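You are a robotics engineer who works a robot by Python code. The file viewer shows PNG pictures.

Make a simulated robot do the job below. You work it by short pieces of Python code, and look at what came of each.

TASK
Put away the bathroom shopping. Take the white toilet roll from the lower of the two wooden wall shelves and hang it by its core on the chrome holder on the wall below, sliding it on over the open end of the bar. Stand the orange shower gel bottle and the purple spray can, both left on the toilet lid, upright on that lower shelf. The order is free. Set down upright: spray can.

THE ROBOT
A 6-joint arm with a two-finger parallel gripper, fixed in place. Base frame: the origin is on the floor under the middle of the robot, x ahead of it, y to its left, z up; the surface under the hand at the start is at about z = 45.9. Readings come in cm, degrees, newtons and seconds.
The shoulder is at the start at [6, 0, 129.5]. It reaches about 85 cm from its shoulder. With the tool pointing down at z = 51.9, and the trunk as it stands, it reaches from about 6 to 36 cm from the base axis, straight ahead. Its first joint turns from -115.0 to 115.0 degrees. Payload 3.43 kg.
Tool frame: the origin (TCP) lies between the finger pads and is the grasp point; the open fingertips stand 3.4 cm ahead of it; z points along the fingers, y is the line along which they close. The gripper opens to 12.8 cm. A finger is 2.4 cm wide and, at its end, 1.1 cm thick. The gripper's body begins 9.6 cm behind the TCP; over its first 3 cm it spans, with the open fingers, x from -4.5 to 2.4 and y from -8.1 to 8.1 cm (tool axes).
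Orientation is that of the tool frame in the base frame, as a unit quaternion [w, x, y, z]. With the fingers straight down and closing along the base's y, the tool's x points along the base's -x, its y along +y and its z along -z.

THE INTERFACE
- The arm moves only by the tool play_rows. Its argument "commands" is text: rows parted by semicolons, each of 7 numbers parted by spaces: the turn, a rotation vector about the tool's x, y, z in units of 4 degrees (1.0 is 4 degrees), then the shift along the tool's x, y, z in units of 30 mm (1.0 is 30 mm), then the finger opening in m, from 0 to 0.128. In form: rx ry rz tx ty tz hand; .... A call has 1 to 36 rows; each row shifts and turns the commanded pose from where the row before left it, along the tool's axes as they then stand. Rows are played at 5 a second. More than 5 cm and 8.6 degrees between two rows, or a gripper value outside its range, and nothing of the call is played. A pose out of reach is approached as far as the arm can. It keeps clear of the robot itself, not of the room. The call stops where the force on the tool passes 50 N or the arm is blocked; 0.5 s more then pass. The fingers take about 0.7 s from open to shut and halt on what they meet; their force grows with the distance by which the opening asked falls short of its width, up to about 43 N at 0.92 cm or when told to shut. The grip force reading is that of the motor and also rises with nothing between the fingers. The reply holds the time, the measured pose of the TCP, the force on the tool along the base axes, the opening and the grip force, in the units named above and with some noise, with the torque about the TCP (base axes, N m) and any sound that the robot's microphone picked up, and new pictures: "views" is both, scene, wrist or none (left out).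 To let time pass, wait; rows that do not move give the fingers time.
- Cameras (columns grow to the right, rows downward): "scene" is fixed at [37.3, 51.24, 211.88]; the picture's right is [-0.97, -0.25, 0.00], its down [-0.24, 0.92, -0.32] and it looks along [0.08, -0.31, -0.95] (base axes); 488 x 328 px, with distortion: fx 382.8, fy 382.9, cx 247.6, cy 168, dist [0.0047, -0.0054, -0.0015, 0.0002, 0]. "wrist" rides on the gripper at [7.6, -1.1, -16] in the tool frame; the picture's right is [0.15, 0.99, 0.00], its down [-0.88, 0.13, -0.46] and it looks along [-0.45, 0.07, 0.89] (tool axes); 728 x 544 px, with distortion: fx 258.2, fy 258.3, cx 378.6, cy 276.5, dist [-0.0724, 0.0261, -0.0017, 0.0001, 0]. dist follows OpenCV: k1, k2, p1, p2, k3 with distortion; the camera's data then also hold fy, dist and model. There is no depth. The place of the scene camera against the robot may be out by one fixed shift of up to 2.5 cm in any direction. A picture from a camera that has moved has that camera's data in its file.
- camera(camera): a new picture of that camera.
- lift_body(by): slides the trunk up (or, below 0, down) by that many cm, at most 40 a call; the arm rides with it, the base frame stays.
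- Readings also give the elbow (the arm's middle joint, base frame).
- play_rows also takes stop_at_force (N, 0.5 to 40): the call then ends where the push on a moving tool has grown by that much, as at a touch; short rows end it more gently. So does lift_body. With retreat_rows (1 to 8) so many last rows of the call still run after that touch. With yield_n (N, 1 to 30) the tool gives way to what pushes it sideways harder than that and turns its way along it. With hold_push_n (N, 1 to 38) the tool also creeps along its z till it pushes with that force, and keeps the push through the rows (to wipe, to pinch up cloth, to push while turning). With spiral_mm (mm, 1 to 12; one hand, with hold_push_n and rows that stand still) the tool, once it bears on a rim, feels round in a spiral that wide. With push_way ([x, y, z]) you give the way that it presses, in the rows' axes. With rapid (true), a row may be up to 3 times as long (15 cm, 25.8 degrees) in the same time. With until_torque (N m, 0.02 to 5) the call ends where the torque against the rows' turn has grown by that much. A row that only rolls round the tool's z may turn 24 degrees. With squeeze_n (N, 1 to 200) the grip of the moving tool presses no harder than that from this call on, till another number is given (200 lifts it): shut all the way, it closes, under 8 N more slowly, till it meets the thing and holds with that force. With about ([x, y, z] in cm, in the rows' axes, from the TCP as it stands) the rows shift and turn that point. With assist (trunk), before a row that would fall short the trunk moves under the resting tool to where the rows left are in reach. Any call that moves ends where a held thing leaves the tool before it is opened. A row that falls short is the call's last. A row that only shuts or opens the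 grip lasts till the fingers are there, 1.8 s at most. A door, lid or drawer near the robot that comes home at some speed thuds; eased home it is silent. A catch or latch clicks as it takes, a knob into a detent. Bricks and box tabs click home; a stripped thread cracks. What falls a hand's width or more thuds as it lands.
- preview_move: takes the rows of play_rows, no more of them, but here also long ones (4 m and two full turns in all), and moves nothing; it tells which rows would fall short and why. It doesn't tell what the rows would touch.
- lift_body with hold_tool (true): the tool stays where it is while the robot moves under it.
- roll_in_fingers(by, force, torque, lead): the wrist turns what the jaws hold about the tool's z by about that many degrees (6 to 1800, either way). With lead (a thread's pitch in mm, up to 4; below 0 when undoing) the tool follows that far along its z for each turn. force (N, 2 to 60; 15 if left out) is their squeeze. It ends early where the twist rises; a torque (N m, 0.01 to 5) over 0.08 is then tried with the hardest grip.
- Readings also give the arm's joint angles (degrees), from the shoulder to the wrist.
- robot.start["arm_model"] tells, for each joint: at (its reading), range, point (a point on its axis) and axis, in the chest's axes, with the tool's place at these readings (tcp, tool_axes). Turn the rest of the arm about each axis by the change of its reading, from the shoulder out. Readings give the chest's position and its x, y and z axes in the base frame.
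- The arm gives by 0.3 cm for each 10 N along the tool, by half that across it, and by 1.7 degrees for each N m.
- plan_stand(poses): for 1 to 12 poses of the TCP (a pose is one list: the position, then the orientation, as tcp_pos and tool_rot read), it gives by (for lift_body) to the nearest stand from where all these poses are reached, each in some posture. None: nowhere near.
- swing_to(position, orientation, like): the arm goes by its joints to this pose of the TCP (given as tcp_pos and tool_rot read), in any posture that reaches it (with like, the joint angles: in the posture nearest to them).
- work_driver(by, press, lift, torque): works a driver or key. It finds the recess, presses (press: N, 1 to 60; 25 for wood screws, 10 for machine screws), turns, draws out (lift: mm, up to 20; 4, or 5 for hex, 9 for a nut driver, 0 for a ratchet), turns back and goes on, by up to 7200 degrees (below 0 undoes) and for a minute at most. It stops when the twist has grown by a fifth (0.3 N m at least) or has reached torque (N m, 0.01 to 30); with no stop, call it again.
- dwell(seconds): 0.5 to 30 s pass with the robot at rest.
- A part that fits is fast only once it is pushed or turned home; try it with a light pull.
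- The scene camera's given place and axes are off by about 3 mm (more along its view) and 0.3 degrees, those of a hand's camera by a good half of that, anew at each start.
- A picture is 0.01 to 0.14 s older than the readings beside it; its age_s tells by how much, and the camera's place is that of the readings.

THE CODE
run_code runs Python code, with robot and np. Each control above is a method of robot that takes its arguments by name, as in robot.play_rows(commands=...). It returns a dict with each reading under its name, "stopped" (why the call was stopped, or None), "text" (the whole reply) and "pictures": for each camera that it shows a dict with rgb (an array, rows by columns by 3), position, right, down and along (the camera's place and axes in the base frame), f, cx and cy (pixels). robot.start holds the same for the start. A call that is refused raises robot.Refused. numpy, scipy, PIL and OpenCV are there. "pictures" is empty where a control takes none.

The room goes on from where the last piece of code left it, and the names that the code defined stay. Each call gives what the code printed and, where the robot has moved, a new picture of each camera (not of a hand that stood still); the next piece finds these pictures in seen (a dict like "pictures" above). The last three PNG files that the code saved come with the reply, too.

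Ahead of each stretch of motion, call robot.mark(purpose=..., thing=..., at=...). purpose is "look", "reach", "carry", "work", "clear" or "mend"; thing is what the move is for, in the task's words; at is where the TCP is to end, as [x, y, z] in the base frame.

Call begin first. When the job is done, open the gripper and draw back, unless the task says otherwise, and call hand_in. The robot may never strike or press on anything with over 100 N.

Request:
begin()

```text
The code runs in /workdir/runs/start0.
t: 0.0
tcp_pos: [13.52, 27.5, 149.98]
tool_rot: [0.0, 0.0, 1.0, 0.001]
wrist_force: [0.3, 0.0, -0.7]
ft_torque: [-0.01, 0.01, -0.01]
gripper_width: 12.79
finger_force: 0.0
joint angles: [-74.6, -2.1, 0.0, 67.7, 0.0, 114.5, 74.6]
elbow: [6.56, 2.13, 159.22]
trunk travel left (down, up): [-97.5, 1.5]
chest position: [0.03, -0.04, 129.56]
chest axes: [[1.0, -0.0004, 0.0], [0.0004, 1.0, 0.0], [0.0, 0.0, 1.0]]
at 0 s; pictures: scene, wrist
```

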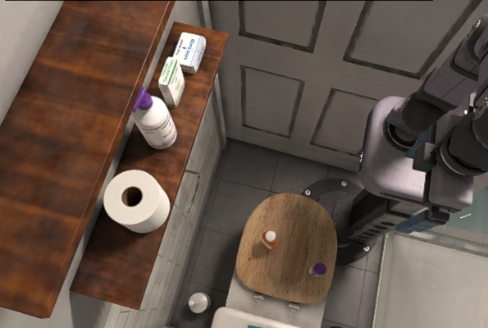

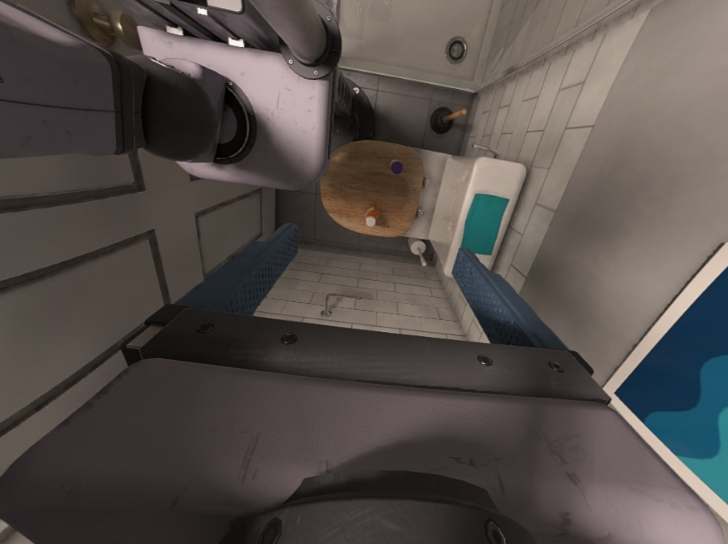

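```python
import cv2, json
from PIL import Image
s=robot.start
for k,v in s.items():
    if k!='pictures': print(k, v)
for c,p in s['pictures'].items():
    print(c,{k:v for k,v in p.items() if k!='rgb'})
Image.fromarray(s['pictures']['scene']['rgb']).resize((488*3,328*3),Image.LANCZOS).save('scene0.png')
Image.fromarray(s['pictures']['wrist']['rgb']).resize((728*2,544*2),Image.LANCZOS).save('wrist0.png')
```

```text
stopped None
text t: 0.0
tcp_pos: [13.52, 27.5, 149.98]
tool_rot: [0.0, 0.0, 1.0, 0.001]
wrist_force: [0.3, 0.0, -0.7]
ft_torque: [-0.01, 0.01, -0.01]
gripper_width: 12.79
finger_force: 0.0
joint angles: [-74.6, -2.1, 0.0, 67.7, 0.0, 114.5, 74.6]
elbow: [6.56, 2.13, 159.22]
trunk travel left (down, up): [-97.5, 1.5]
chest position: [0.03, -0.04, 129.56]
chest axes: [[1.0, -0.0004, 0.0], [0.0004, 1.0, 0.0], [0.0, 0.0, 1.0]]
t 0.0
tcp_pos [13.52, 27.5, 149.98]
tool_rot [0.0, 0.0, 1.0, 0.001]
wrist_force [0.3, 0.0, -0.7]
ft_torque [-0.01, 0.01, -0.01]
gripper_width 12.79
finger_force 0.0
joint angles [-74.6, -2.1, 0.0, 67.7, 0.0, 114.5, 74.6]
elbow [6.56, 2.13, 159.22]
trunk travel left (down, up) [-97.5, 1.5]
chest position [0.03, -0.04, 129.56]
chest axes [[1.0, -0.0004, 0.0], [0.0004, 1.0, 0.0], [0.0, 0.0, 1.0]]
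arm_model {'at': [-74.55, -2.14, 0.0, 67.67, -0.01, 114.47, 74.57], 'range': [[-112.0, 112.0], [-18.0, 155.0], [0.0, 0.0], [2.0, 147.0], [-164.0, 164.0], [-115.0, 115.0], [-172.0, 172.0]], 'point': [[6.0, 0.0, -10.0], [6.0, 0.0, 0.0], [5.91, -0.32, 8.9], [6.64, 2.3, 29.81], [8.6, 9.41, 37.01], [13.6, 27.49, 45.54], [13.6, 27.49, 38.54]], 'axis': [[0.0, 0.0, -1.0], [-0.9639, 0.2663, 0.0], [0.0, 0.0, 0.0], [-0.9639, 0.2663, 0.0], [0.2424, 0.8773, 0.4142], [-0.9639, 0.2664, -0.0001], [0.0001, -0.0001, -1.0]], 'slides': [False, False, False, False, False, False, False], 'tcp': [13.6, 27.49, 20.44], 'tool_axes': [[-1.0, 0.0003, -0.0001], [0.0003, 1.0, -0.0001], [0.0001, -0.0001, -1.0]]}
scene {'position': array([ 37.3 ,  51.24, 211.88]), 'right': array([-0.9681, -0.2504,  0.    ]), 'down': array([-0.2369,  0.916 , -0.3238]), 'along': array([ 0.0811, -0.3135, -0.9461]), 'f': 382.8, 'cx': 247.6, 'cy': 168.0, 'fy': 382.9, 'dist': array([ 0.0047, -0.0054, -0.0015,  0.0002,  0.    ]), 'model': 'radial', 'age_s': 0.031}
wrist {'position': array([  6.02,  26.26, 165.99]), 'right': array([-0.1468,  0.9891, -0.0016]), 'down': array([0.8799, 0.1313, 0.4567]), 'along': array([ 0.4519,  0.0656, -0.8896]), 'f': 258.2, 'cx': 378.6, 'cy': 276.5, 'fy': 258.3, 'dist': array([-0.0724,  0.0261, -0.0017,  0.0001,  0.    ]), 'model': 'radial', 'age_s': 0.025}
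at 0 s; pictures: scene0.png, wrist0.png
```

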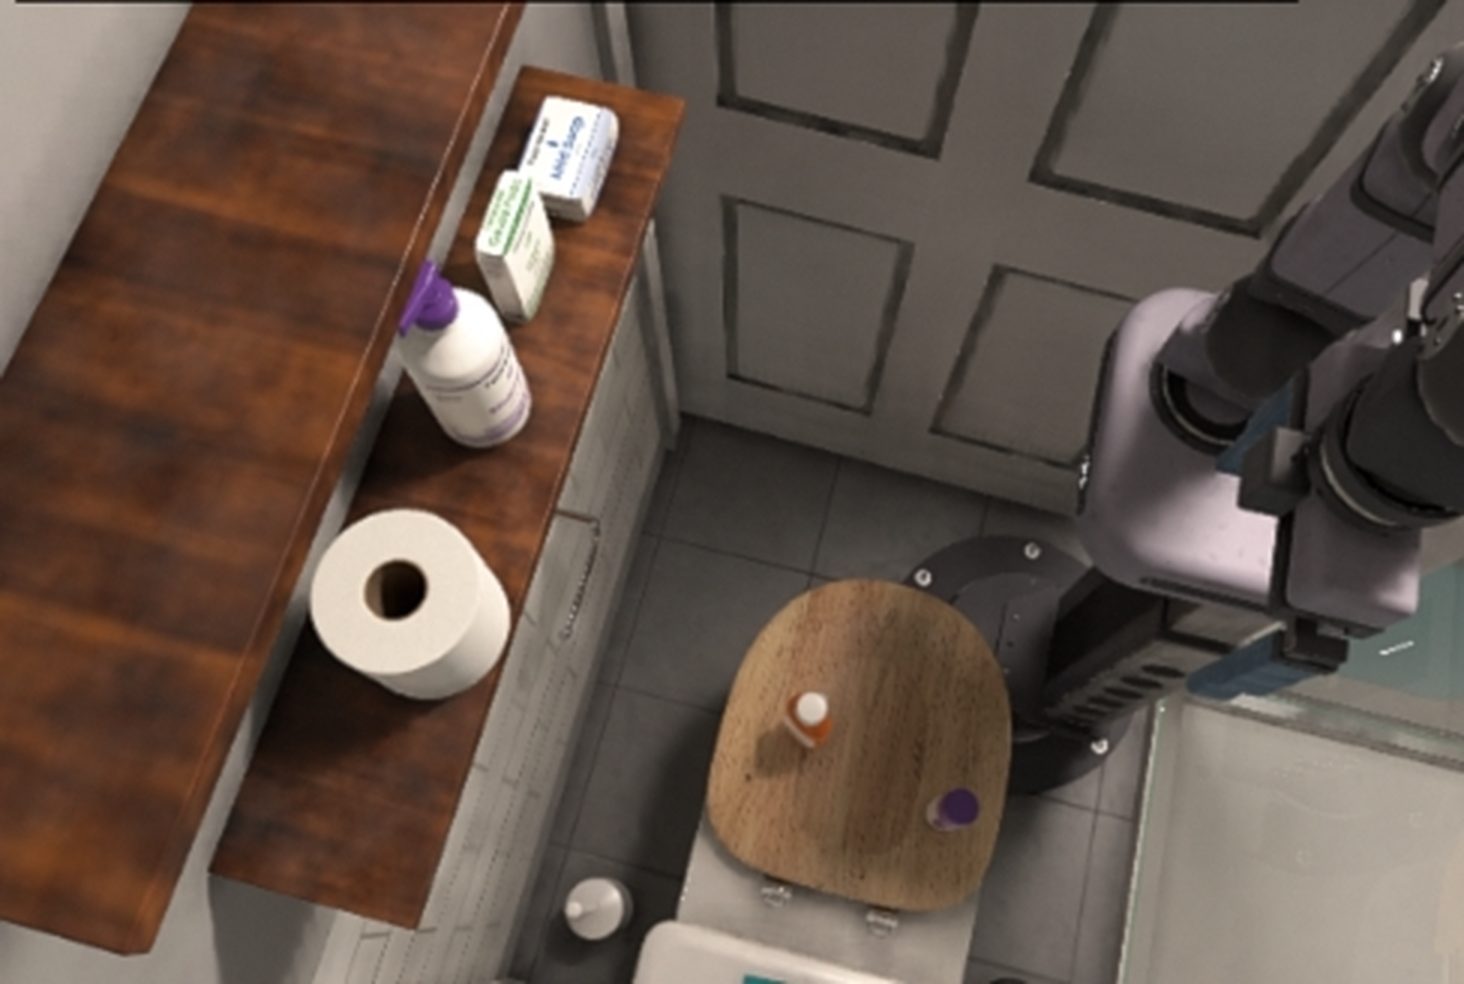

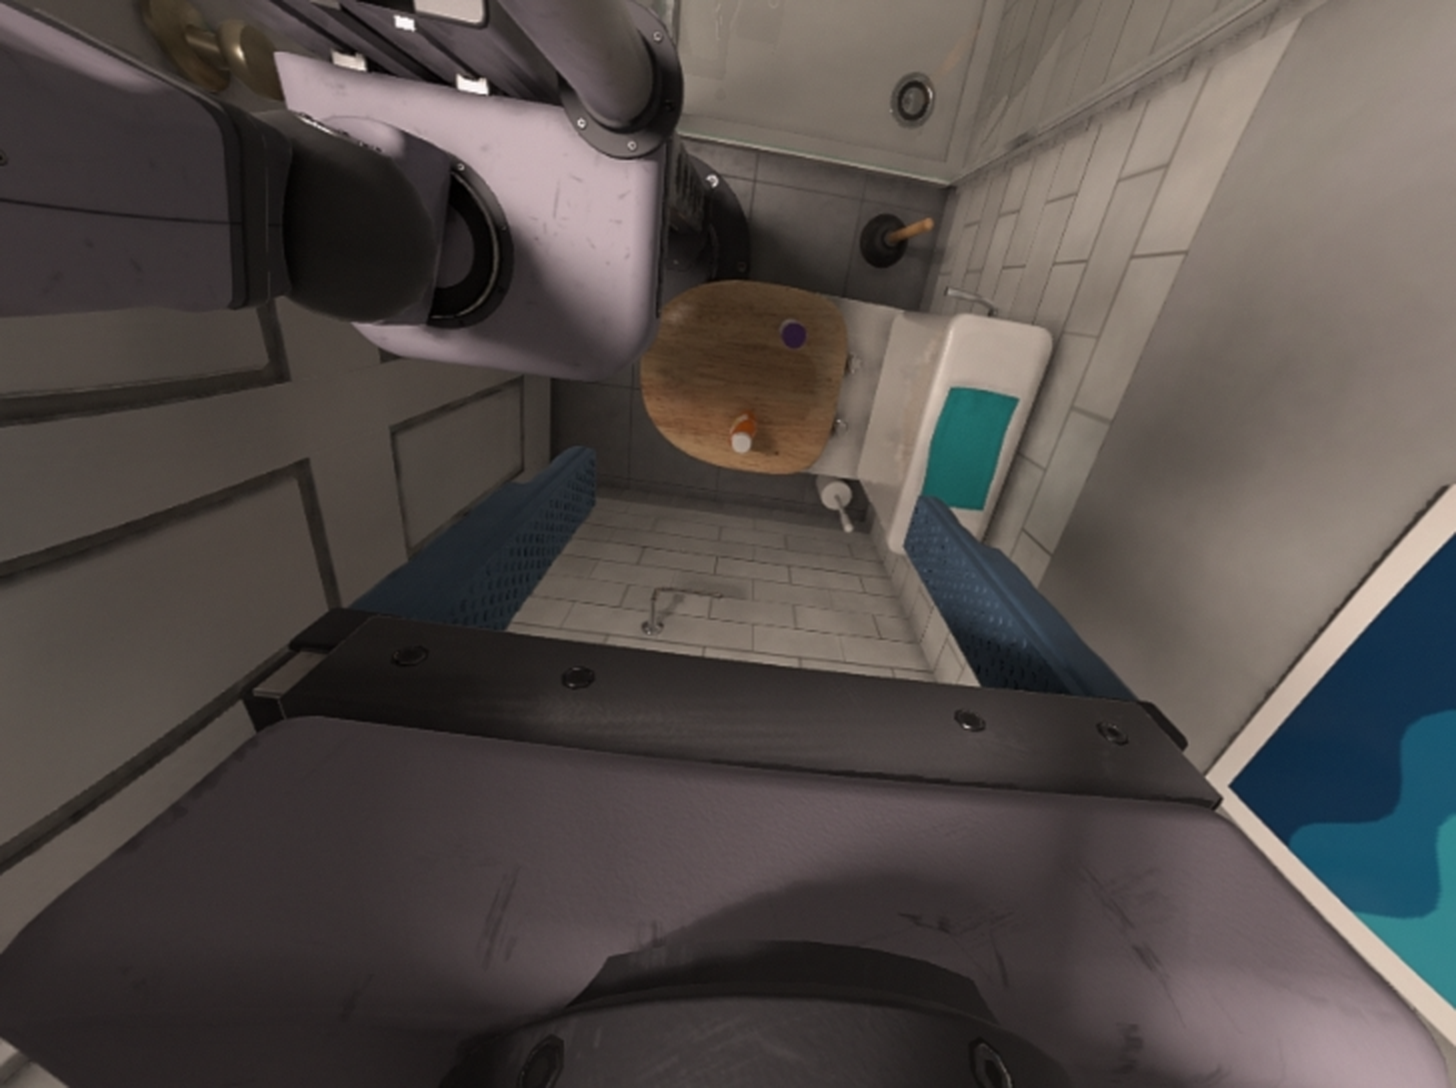

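```python
from scipy.spatial.transform import Rotation as Rot, Slerp
np.set_printoptions(precision=2,suppress=True)
def Kof(p): return np.array([[p['f'],0,p['cx']],[0,p['fy'],p['cy']],[0,0,1.]])
def Rof(p): return np.array([p['right'],p['down'],p['along']]).T
def ray(p,uv):
    x=cv2.undistortPointsIter(np.array([[uv]],float),Kof(p),np.array(p['dist']),None,None,(3,100,1e-9))[0,0]
    d=Rof(p)@np.array([x[0],x[1],1.]); return np.array(p['position'],float), d/np.linalg.norm(d)
def proj(p,X):
    X=np.atleast_2d(np.array(X,float)); c=(X-p['position'])@Rof(p)
    return cv2.projectPoints(c,np.zeros(3),np.zeros(3),Kof(p),np.array(p['dist']))[0][:,0]
def onplane(p,uv,ax,val):
    o,d=ray(p,uv); return o+d*(val-o[ax])/d[ax]
def tri(*obs):
    A=np.zeros((3,3));b=np.zeros(3);rs=[]
    for p,uv in obs:
        o,d=ray(p,uv);M=np.eye(3)-np.outer(d,d);A+=M;b+=M@o;rs.append((o,M))
    X=np.linalg.solve(A,b); return X,[round(float(np.linalg.norm(M@(X-o))),2) for o,M in rs]
def avgpic(cam,n=6):
    ps=[robot.camera(camera=cam)['pictures'][cam] for _ in range(n)]
    p=dict(ps[-1]); p['rgb']=np.mean([q['rgb'].astype(float) for q in ps],0).round().astype(np.uint8)
    for k in ['position','right','down','along']: p[k]=np.mean([q[k] for q in ps],0)
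    return p
def crop(p,x0,y0,x1,y1,sc,name,gain=1.0,pts=None,step=10):
    im=p['rgb'][y0:y1,x0:x1].astype(float)*gain
    im=cv2.resize(np.clip(im,0,255).astype(np.uint8),None,fx=sc,fy=sc,interpolation=cv2.INTER_CUBIC)
    im=np.ascontiguousarray(im)
    for x in range((x0//step+1)*step,x1,step):
        X=int((x-x0+0.5)*sc); cv2.line(im,(X,0),(X,8),(255,255,0),1); cv2.putText(im,str(x),(X-12,20),0,0.4,(255,255,0),1)
    for y in range((y0//step+1)*step,y1,step):
        Y=int((y-y0+0.5)*sc); cv2.line(im,(0,Y),(8,Y),(255,255,0),1); cv2.putText(im,str(y),(10,Y+4),0,0.4,(255,255,0),1)
    if pts is not None:
        for u,v in pts:
            cv2.circle(im,(int(round((u-x0+0.5)*sc)),int(round((v-y0+0.5)*sc))),1,(0,255,0),-1)
    Image.fromarray(im).save(name)
    return lambda X,Y:(X/sc+x0-0.5,Y/sc+y0-0.5)
S0=avgpic('scene');W0=avgpic('wrist')
c1=crop(S0,160,155,230,230,12,'a.png',1.6)
c2=crop(W0,305,275,385,330,14,'b.png',1.6)
c3=crop(S0,230,185,345,320,8,'c.png',1.4)
```

```text
at 0 s; pictures: a.png, b.png, c.png
```

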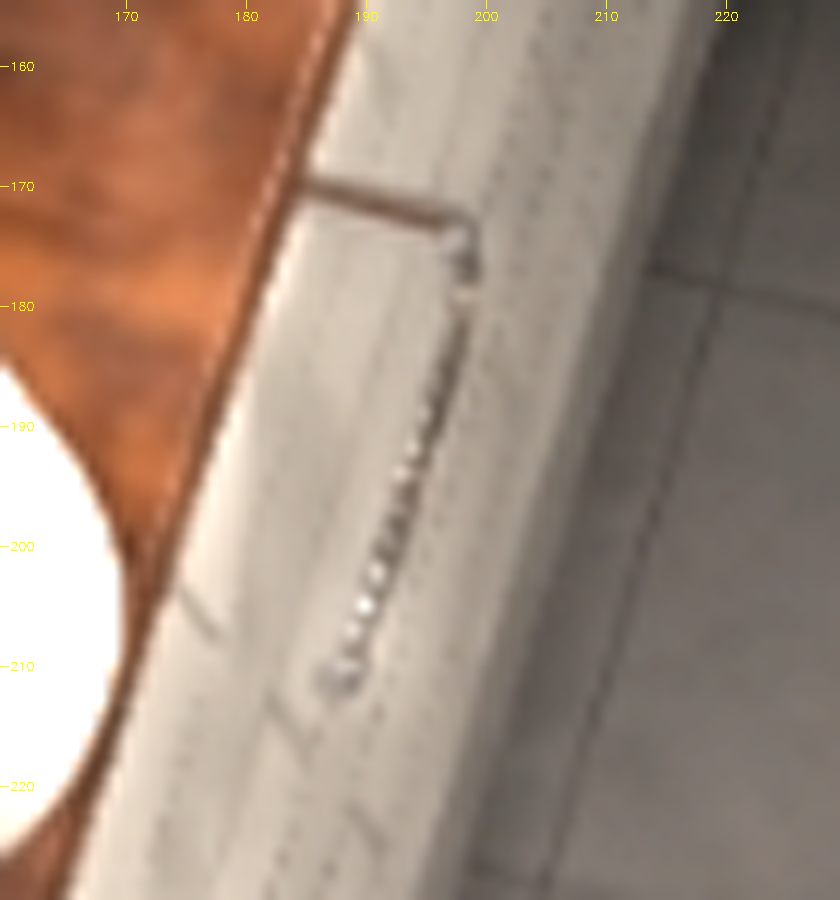

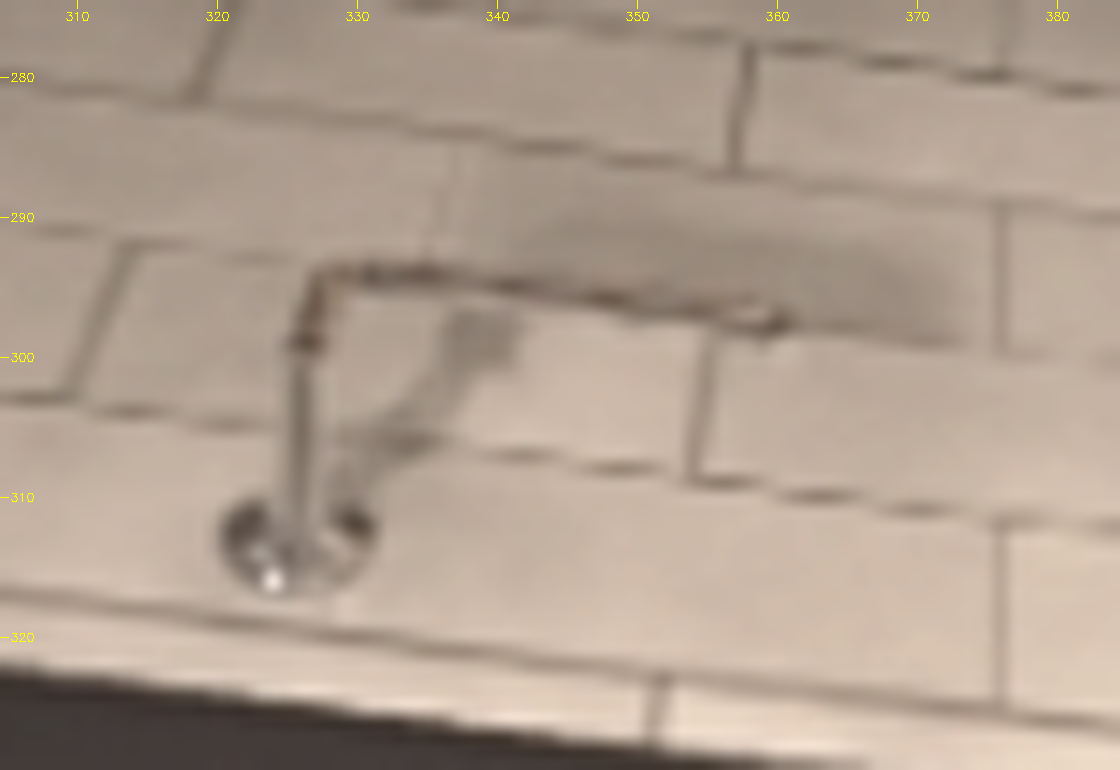

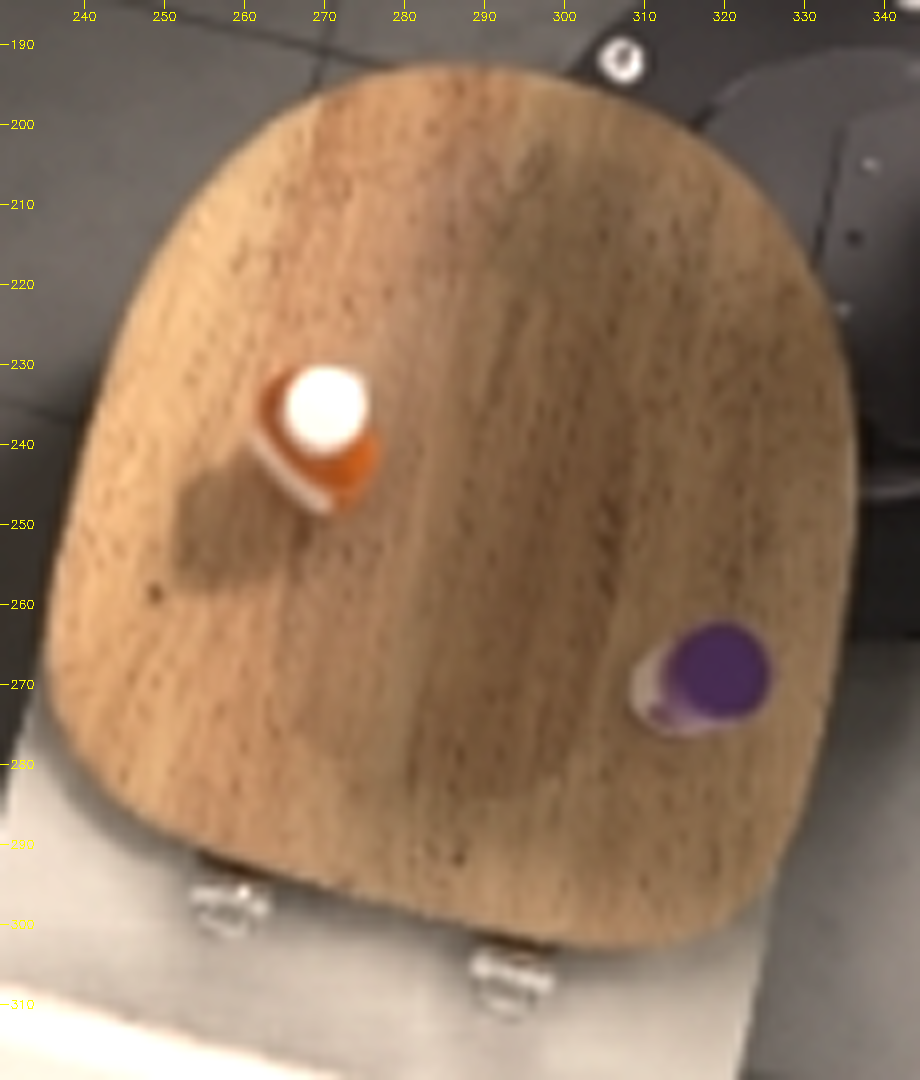

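```python
c4=crop(W0,310,120,450,275,7,'a.png',1.6)
c5=crop(S0,60,80,200,320,5,'b.png',1.0)
c6=crop(S0,290,165,400,275,8,'c.png',2.0)
```

```text
at 0 s; pictures: a.png, b.png, c.png
```

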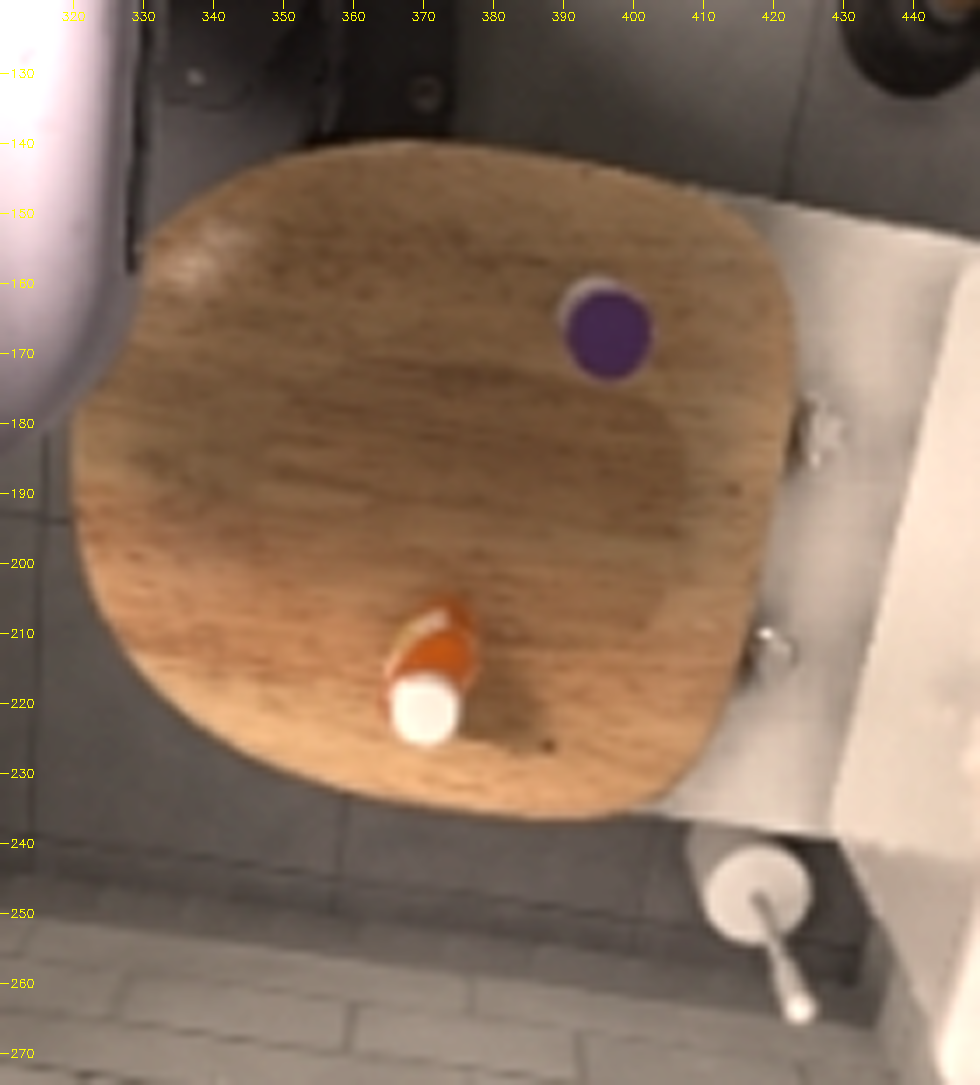

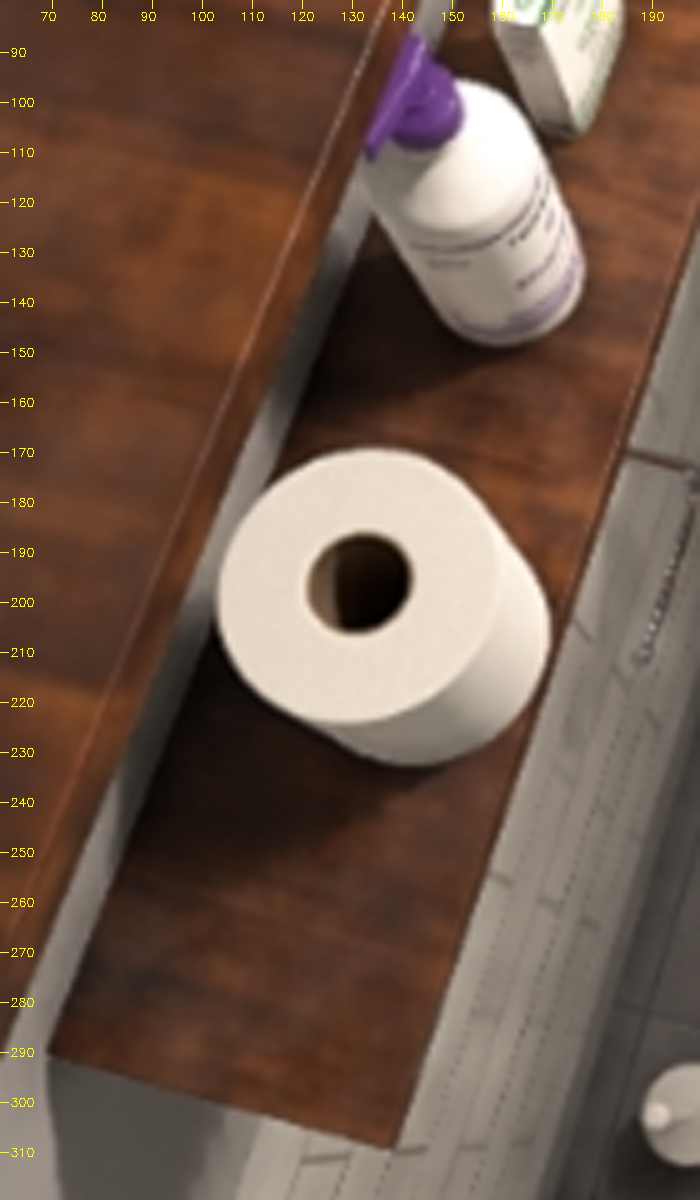

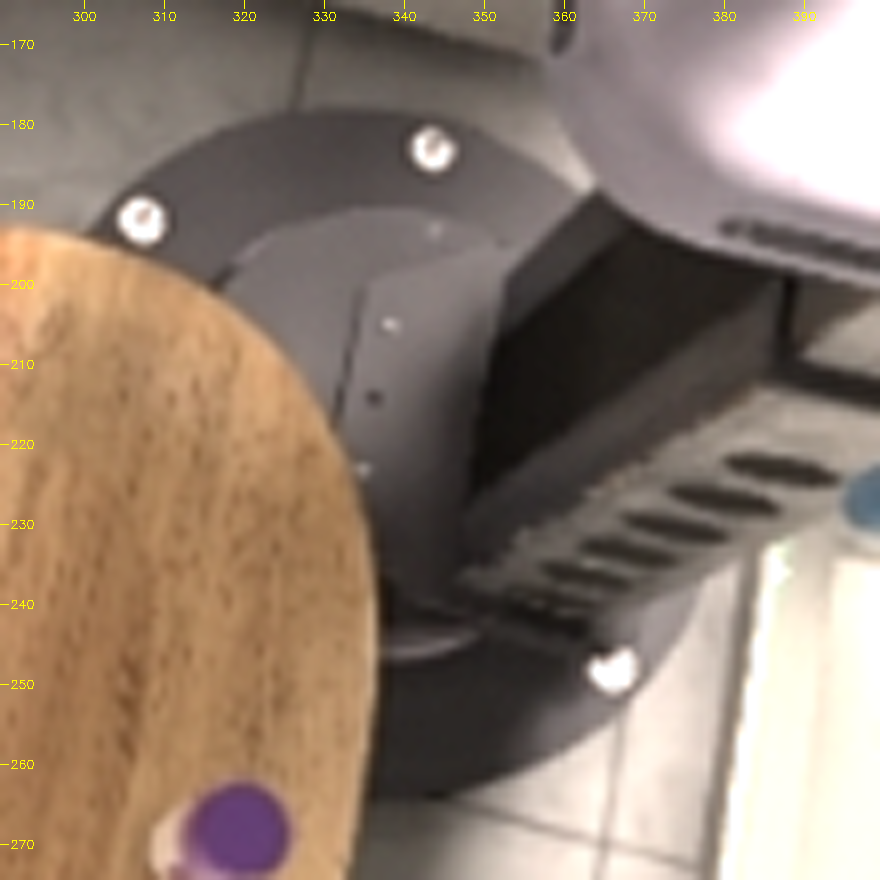

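```python
pairs={'knot1':(c3(155,594),c4(547,746)),'knot2':(c3(458,857),c4(734,490)),
'gelcap':(c3(326,409),c4(425,710)),'cantop':(c3(722,670),c4(609,336)),
'brush':(c5(657,1114),c4(798,1008)),'hinge1':(c3(231,912),c4(770,651)),'hinge2':(c3(512,985),c4(820,435)),
'bar_end':(c1(335,683),c2(767,328)),'bar_c':(c1(464,292),c2(318,277)),'post':(c1(459,227),c2(305,345)),
'bolt':(c6(612,669),(712/2-.25,181/2-.25))}
for k,(a,b) in pairs.items(): print(k,tri((S0,a),(W0,b)))
for k in ['knot1','knot2']:
    print(k,onplane(S0,pairs[k][0],2,45.9),onplane(W0,pairs[k][1],2,45.9))
for uv in [c6(141,220),c6(432,149),c6(612,669)]:
    print(onplane(S0,uv,2,2))
print(onplane(W0,pairs['bolt'][1],2,2),onplane(W0,c4(426,93),2,2))
```

```text
knot1 (array([40.74, 35.43, 42.81]), [0.27, 0.27])
knot2 (array([21.88, 44.63, 43.37]), [0.4, 0.4])
gelcap (array([34.44, 26.54, 61.4 ]), [0.3, 0.3])
cantop (array([12.83, 33.7 , 59.31]), [0.42, 0.42])
brush (array([60.6 , 58.98, 35.97]), [0.29, 0.29])
hinge1 (array([32.71, 50.14, 39.  ]), [0.28, 0.28])
hinge2 (array([17.69, 49.94, 41.51]), [0.23, 0.23])
bar_end (array([67.38, 26.48, 68.56]), [0.06, 0.06])
bar_c (array([67.28, 12.67, 68.81]), [0.35, 0.35])
post (array([66.81, 12.58, 73.88]), [0.23, 0.23])
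bolt (array([-19.62,   9.27,  -2.88]), [0.26, 0.26])
knot1 [40.82 35.49 45.9 ] [39.71 35.41 45.9 ]
knot2 [22.37 44.44 45.9 ] [21.29 44.55 45.9 ]
[ 18.99 -12.82   2.  ]
[ -0.07 -23.17   2.  ]
[-18.16  10.03   2.  ]
[-19.05   9.96   2.  ] [ 0.06 20.41  2.  ]
at 0 s; pictures: none, as the robot has not moved
```

```python
def shifted(p,d):
    q=dict(p); q['position']=np.array(p['position'])+np.array(d); return q
S1=shifted(S0,[-1.1,0,0])
tips=[[13.52+dx,27.5+dy,149.98-3.4] for dx in(-1.2,1.2) for dy in (-7.5,-6.4,6.4,7.5)]
c7=crop(S0,380,110,488,245,8,'a.png',1.8,pts=proj(S1,tips))
c8=crop(W0,260,170,480,345,5,'b.png',1.8)
c9=crop(S0,160,100,330,328,5,'c.png',1.8)
for k,(a,b) in pairs.items(): print(k,tri((S1,a),(W0,b)))
```

```text
knot1 (array([39.74, 35.45, 45.74]), [0.03, 0.03])
knot2 (array([21.27, 44.48, 46.2 ]), [0.04, 0.04])
gelcap (array([33.53, 26.76, 64.21]), [0.02, 0.02])
cantop (array([12.42, 33.77, 62.18]), [0.07, 0.07])
brush (array([59.37, 58.62, 38.44]), [0.04, 0.04])
hinge1 (array([31.91, 49.89, 41.75]), [0.08, 0.08])
hinge2 (array([17.18, 49.69, 44.27]), [0.16, 0.16])
bar_end (array([65.92, 26.66, 70.71]), [0.14, 0.14])
bar_c (array([65.74, 13.15, 71.14]), [0.49, 0.49])
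post (array([65.29, 13.05, 76.07]), [0.08, 0.08])
bolt (array([-19.01,  10.1 ,   2.71]), [0.1, 0.1])
at 0 s; pictures: a.png, b.png, c.png
```

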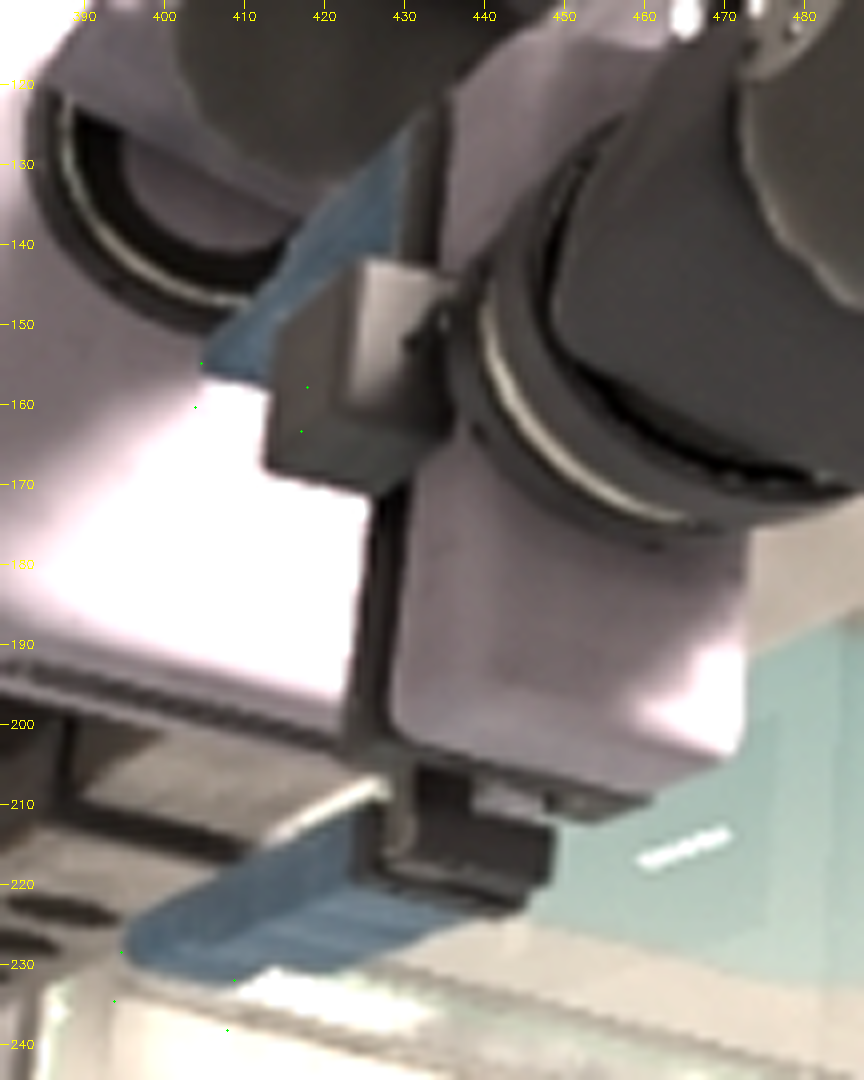

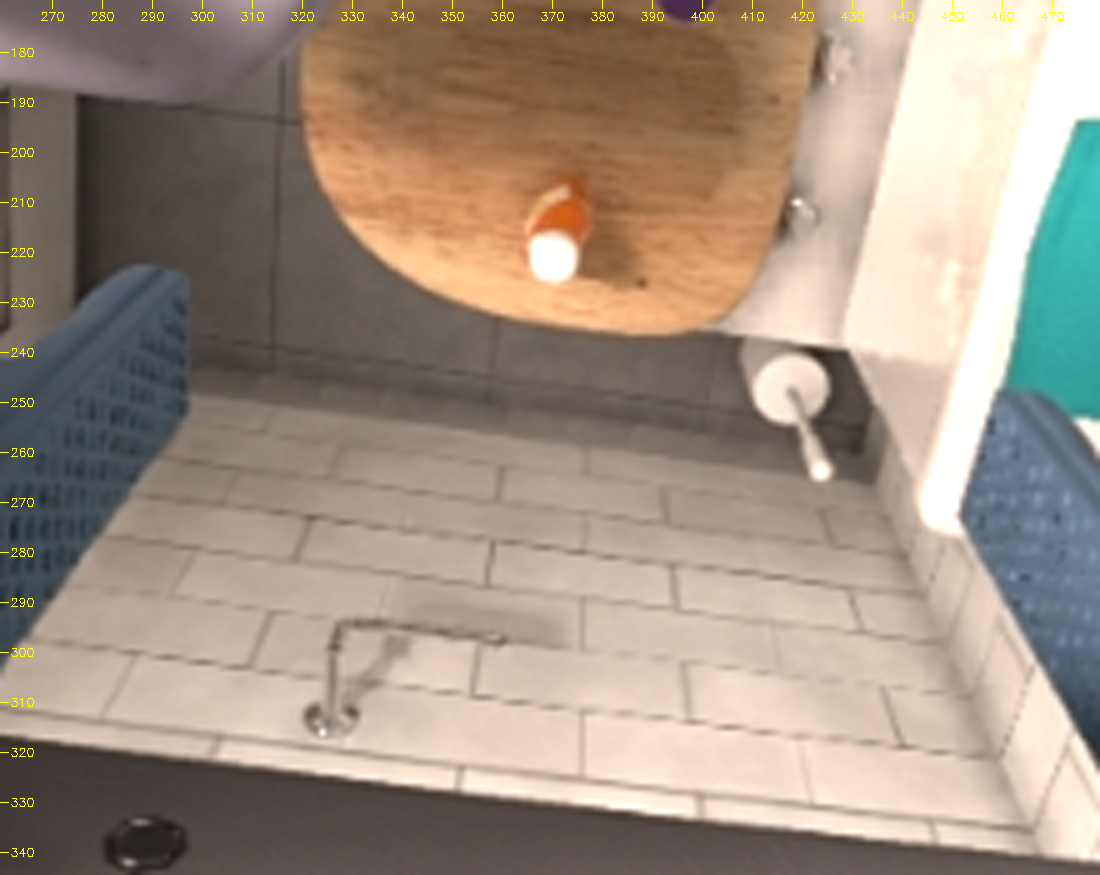

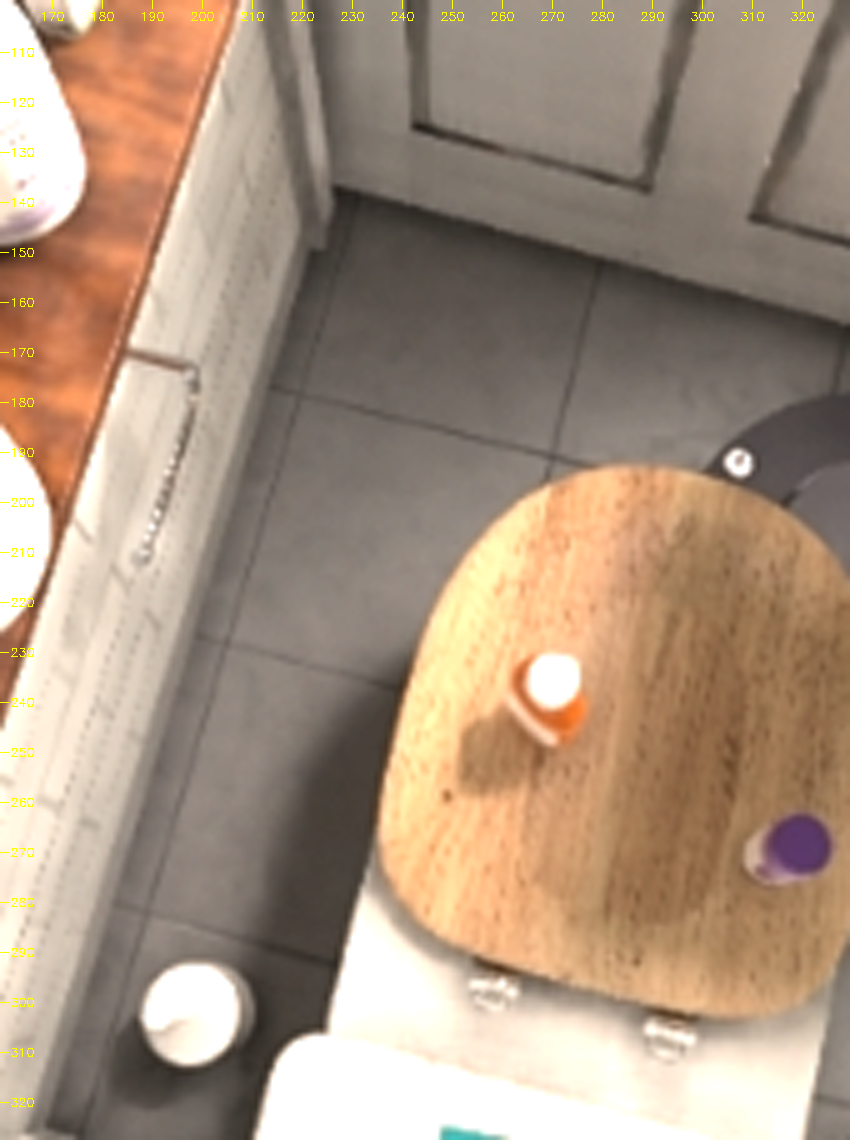

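```python
print('skirt',onplane(S1,c9(270,388),2,0),onplane(S1,c9(195,635),2,0),onplane(S1,c9(113,903),2,0))
print('rose',onplane(W0,c2(298,545),2,76))
for wx in (72.5,73.5,74.5):
    print('wall',wx)
    a=onplane(S1,c5(48,1053),0,wx); b=onplane(S1,(522/3-.33,66/3-.33),0,wx)
    print(' back',a,b)
    z=a[2]
    print(' front',onplane(S1,c5(396,1149),2,z),onplane(S1,(683/3-.33,99/3-.33),2,z))
    t=onplane(S1,c5(360,583),2,z+10); print(' rolltop',t, np.linalg.norm(onplane(S1,c5(217,595),2,z+10)-t),np.linalg.norm(onplane(S1,c5(307,585),2,z+10)-t))
    print(' soap',onplane(S1,c5(500,345),2,z),onplane(S1,c5(584,270),2,z))
    a=onplane(S1,(0,378/3),0,wx); b=onplane(S1,(190/3,2),0,wx); print(' upper',a,b, onplane(S1,(128/3,952/3),2,a[2]),onplane(S1,(505/3,2),2,a[2]))
print('tank',tri((S1,c9(441,1128)),(W0,(924/2,505/2))))
print('door',onplane(S1,c9(335,187),2,0),onplane(S1,c9(845,322),2,0))
print('backwall',onplane(W0,(950/2,200/2),2,0),onplane(W0,c8(863,452),2,0))
print('shower',onplane(W0,(950/2,186/2),2,5),onplane(W0,(680/2,135/2),2,5))
for uv in [(950,316),(1050,330),(890,548)]:
    print(onplane(W0,(uv[0]/2,uv[1]/2),2,82))
```

```text
skirt [72.12 -8.61  0.  ] [72.19 21.16  0.  ] [72.31 50.8   0.  ]
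rose [72.52 13.27 76.  ]
wall 72.5
 back [ 72.5   58.86 128.52] [ 72.5  -11.04 128.49]
 front [ 57.25  58.77 128.52] [ 57.83 -11.22 128.52]
 rolltop [ 63.23  38.37 138.52] 5.609285698716967 2.08611446691449
 soap [ 64.53  24.12 128.52] [ 61.9   19.48 128.52]
 upper [ 72.5   38.78 166.74] [ 72.5   18.28 166.75] [ 57.54  58.76 166.74] [ 57.68  14.41 166.74]
wall 73.5
 back [ 73.5   59.07 126.22] [ 73.5  -12.76 126.19]
 front [ 57.83  58.98 126.22] [ 58.43 -12.94 126.22]
 rolltop [ 64.07  37.96 136.22] 5.7848742210174375 2.15141649934243
 soap [ 65.31  23.37 126.22] [ 62.61  18.61 126.22]
 upper [ 73.5   38.43 165.5 ] [ 73.5   17.37 165.51] [ 58.13  58.96 165.5 ] [ 58.27  13.39 165.5 ]
wall 74.5
 back [ 74.5   59.28 123.92] [ 74.5  -14.48 123.89]
 front [ 58.41  59.18 123.92] [ 59.02 -14.67 123.92]
 rolltop [ 64.92  37.56 133.92] 5.960462743317895 2.216718531770356
 soap [ 66.09  22.62 123.92] [ 63.32  17.73 123.92]
 upper [ 74.5   38.09 164.25] [ 74.5   16.46 164.27] [ 58.71  59.17 164.25] [ 58.86  12.38 164.25]
tank (array([34.14, 58.76, 84.87]), [0.18, 0.18])
door [ 71.6  -34.93   0.  ] [  9.02 -33.31   0.  ]
backwall [-24.9   74.85   0.  ] [71.87 73.7   0.  ]
shower [-27.01  72.45   5.  ] [-27.23   1.21   5.  ]
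[ 4.8  55.28 82.  ]
[ 4.13 71.22 82.  ]
[44.1 56.3 82. ]
at 0 s; pictures: none, as the robot has not moved
```

```python
from scipy.optimize import least_squares
AM=robot.start['arm_model']
AT=np.array(AM['at']);PT=np.array(AM['point']);AX=np.array(AM['axis']);RG=np.array(AM['range'])
IDX=[0,1,3,4,5,6]
def fk(q,cz,full=False):
    R=np.eye(3);t=np.zeros(3);pts=[]
    for i in range(7):
        pts.append(R@PT[i]+t)
        if i==2: continue
        Ri=Rot.from_rotvec(AX[i]/np.linalg.norm(AX[i])*np.radians(q[i]-AT[i])).as_matrix()
        t=R@(PT[i]-Ri@PT[i])+t; R=R@Ri
    c=np.array([0.0,0.0,cz])
    p=R@np.array(AM['tcp'])+t+c; Rt=R@np.array(AM['tool_axes']).T
    return (p,Rt,np.array(pts)+c) if full else (p,Rt)
def ik(p,R,cz,q0):
    q=np.array(q0,float)
    def f(x):
        q[IDX]=x; a,B=fk(q,cz)
        return np.r_[a-p,20*Rot.from_matrix(B@R.T).as_rotvec()]
    r=least_squares(f,q[IDX].copy(),method='lm'); q[IDX]=r.x
    return q.copy(),np.linalg.norm(r.fun)
def ori(az,pitch,roll=0):
    # tool z at azimuth az, pitched down by pitch; roll 0 = camera (tool x) underneath
    a,b=np.radians([az,pitch])
    z=np.array([np.cos(a)*np.cos(b),np.sin(a)*np.cos(b),-np.sin(b)])
    y=np.array([-np.sin(a),np.cos(a),0]); x=np.cross(y,z)
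    return np.array([x,y,z]).T@Rot.from_euler('z',roll,degrees=True).as_matrix()
def q2R(q): return Rot.from_quat([q[1],q[2],q[3],q[0]]).as_matrix()
def R2q(R):
    q=Rot.from_matrix(R).as_quat(); return [q[3],q[0],q[1],q[2]]
q0=np.array(robot.start['joint angles'])
print(fk(q0,129.56,True))
print(ori(0,0,-90))
def allik(p,R,cz):
    out=[]
    w=np.array(p)-25.1*R[:,2]; j1=-np.degrees(np.arctan2(w[1],w[0]-6))
    for j4,j5 in [(0,60),(0,-60),(90,60),(-90,60),(90,-60),(-90,-60),(170,60),(170,-60)]:
        q,e=ik(np.array(p,float),R,cz,[j1,60,0,70,j4,j5,0]); q=(q+180)%360-180
        if e<0.05 and q[3]>0 and abs(q[0]-j1)<5 and not any(np.abs(q-o).max()<1 for o in out): out.append(q)
    return out
for nm,p,R,cz in [('roll',[63.6,38.2,132.5],ori(0,0),129.5),('roll',[63.6,38.2,132.5],ori(15,0),129.5),('preroll',[49,34.3,132.5],ori(15,0),129.5),
  ('hold0',[65.7,35,71],ori(0,15,-90),90),('hold1',[65.7,20,69.5],ori(0,15,-90),90),('hold2',[54,20,73],ori(0,15,-90),90),
  ('gel',[33.5,26.8,57],ori(-35,45),90),('gelw',[33.5,26.8,57],ori(55,45),90),('gel145',[33.5,26.8,57],ori(145,45),90),('can',[12.4,33.8,56],ori(140,45),90),('can',[12.4,33.8,56],ori(-20,45),90),
  ('sh',[64,44,138],ori(25,45),129.5),('sh',[64,44,138],ori(25,35),129.5),('sh',[64,32,138],ori(20,45),129.5),('sh',[64,32,138],ori(20,35),129.5)]:
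    print(nm,allik(p,R,cz))
c=crop(W0,0,0,380,210,4,'a.png',1.5)
c=crop(S0,340,0,488,270,4,'b.png',1.5)
```

```text
(array([ 13.57,  27.49, 149.97]), array([[-1., -0., -0.],
       [-0.,  1., -0.],
       [ 0., -0., -1.]]), array([[  6.  ,   0.  , 119.56],
       [  6.  ,   0.  , 129.56],
       [  5.91,  -0.31, 138.46],
       [  6.64,   2.32, 159.37],
       [  8.6 ,   9.44, 166.56],
       [ 13.59,  27.54, 175.07],
       [ 13.58,  27.52, 168.07]]))
[[ 0.  0.  1.]
 [-1.  0.  0.]
 [-0. -1.  0.]]
roll [array([-49.6 ,  45.75,   0.  ,  80.74,  63.15, -58.61, -45.82]), array([ -49.61,   45.75,    0.  ,   80.77, -116.85,   58.61,  134.19])]
roll [array([-43.54,  38.83,   0.  ,  93.77,  38.78, -49.71, -27.45]), array([ -43.54,   38.83,    0.  ,   93.8 , -141.23,   49.73,  152.56])]
preroll [array([-55.99,  21.2 ,   0.  , 125.55,  46.1 , -65.55, -23.27]), array([ -55.99,   21.19,    0.  ,  125.58, -133.9 ,   65.56,  156.74])]
hold0 [array([ -44.63,   65.26,    0.  ,   76.83, -119.46,   51.2 ,   56.37]), array([ -44.62,   65.26,    0.  ,   76.8 ,   60.55,  -51.19, -123.65])]
hold1 [array([ -29.42,   57.15,    0.  ,  102.43, -145.79,   57.57,   78.28]), array([ -29.42,   57.15,    0.  ,  102.4 ,   34.21,  -57.56, -101.73])]
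hold2 [array([ -40.09,   43.95,    0.  ,  127.59, -138.07,   68.61,   84.16]), array([-40.09,  43.95,   0.  , 127.57,  41.92, -68.6 , -95.85])]
gel [array([-70.69,  58.07,   0.  , 105.09, -60.32,  51.58, 159.15]), array([-70.67,  58.07,   0.  , 105.09, 119.66, -51.58, -20.85])]
gelw [array([-35.3 ,  53.43,   0.  , 142.04, -16.02, -59.74,  -5.97]), array([-35.28,  53.43,   0.  , 142.06, 163.97,  59.75, 174.02])]
gel145 [array([ -21.57,   63.64,    0.  ,   88.97,   41.33,   63.34, -154.56]), array([ -21.57,   63.64,    0.  ,   88.99, -138.67,  -63.33,   25.43])]
can [array([ -48.22,   55.29,    0.  ,  124.48,   88.  ,   45.01, -179.68]), array([-48.24,  55.29,   0.  , 124.5 , -91.97, -45.01,   0.31])]
can [array([-104.46,   61.41,    0.  ,   99.08,  -43.54,   57.8 ,  161.  ]), array([-104.44,   61.41,    0.  ,   99.08,  136.43,  -57.8 ,  -18.99])]
sh []
sh [array([-41.89,  42.23,   0.  ,  48.21, -22.76,  37.98,  28.18]), array([ -41.88,   42.23,    0.  ,   48.22,  157.24,  -37.97, -151.82])]
sh [array([-32.11,  31.25,   0.  ,  60.3 , -12.16,  44.74,  17.33]), array([ -32.1 ,   31.25,    0.  ,   60.32,  167.84,  -44.73, -162.67])]
sh [array([-32.84,  24.83,   0.  ,  76.62, -24.28,  26.28,  29.47]), array([ -32.83,   24.82,    0.  ,   76.64,  155.72,  -26.27, -150.53])]
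at 0 s; pictures: a.png, b.png
```

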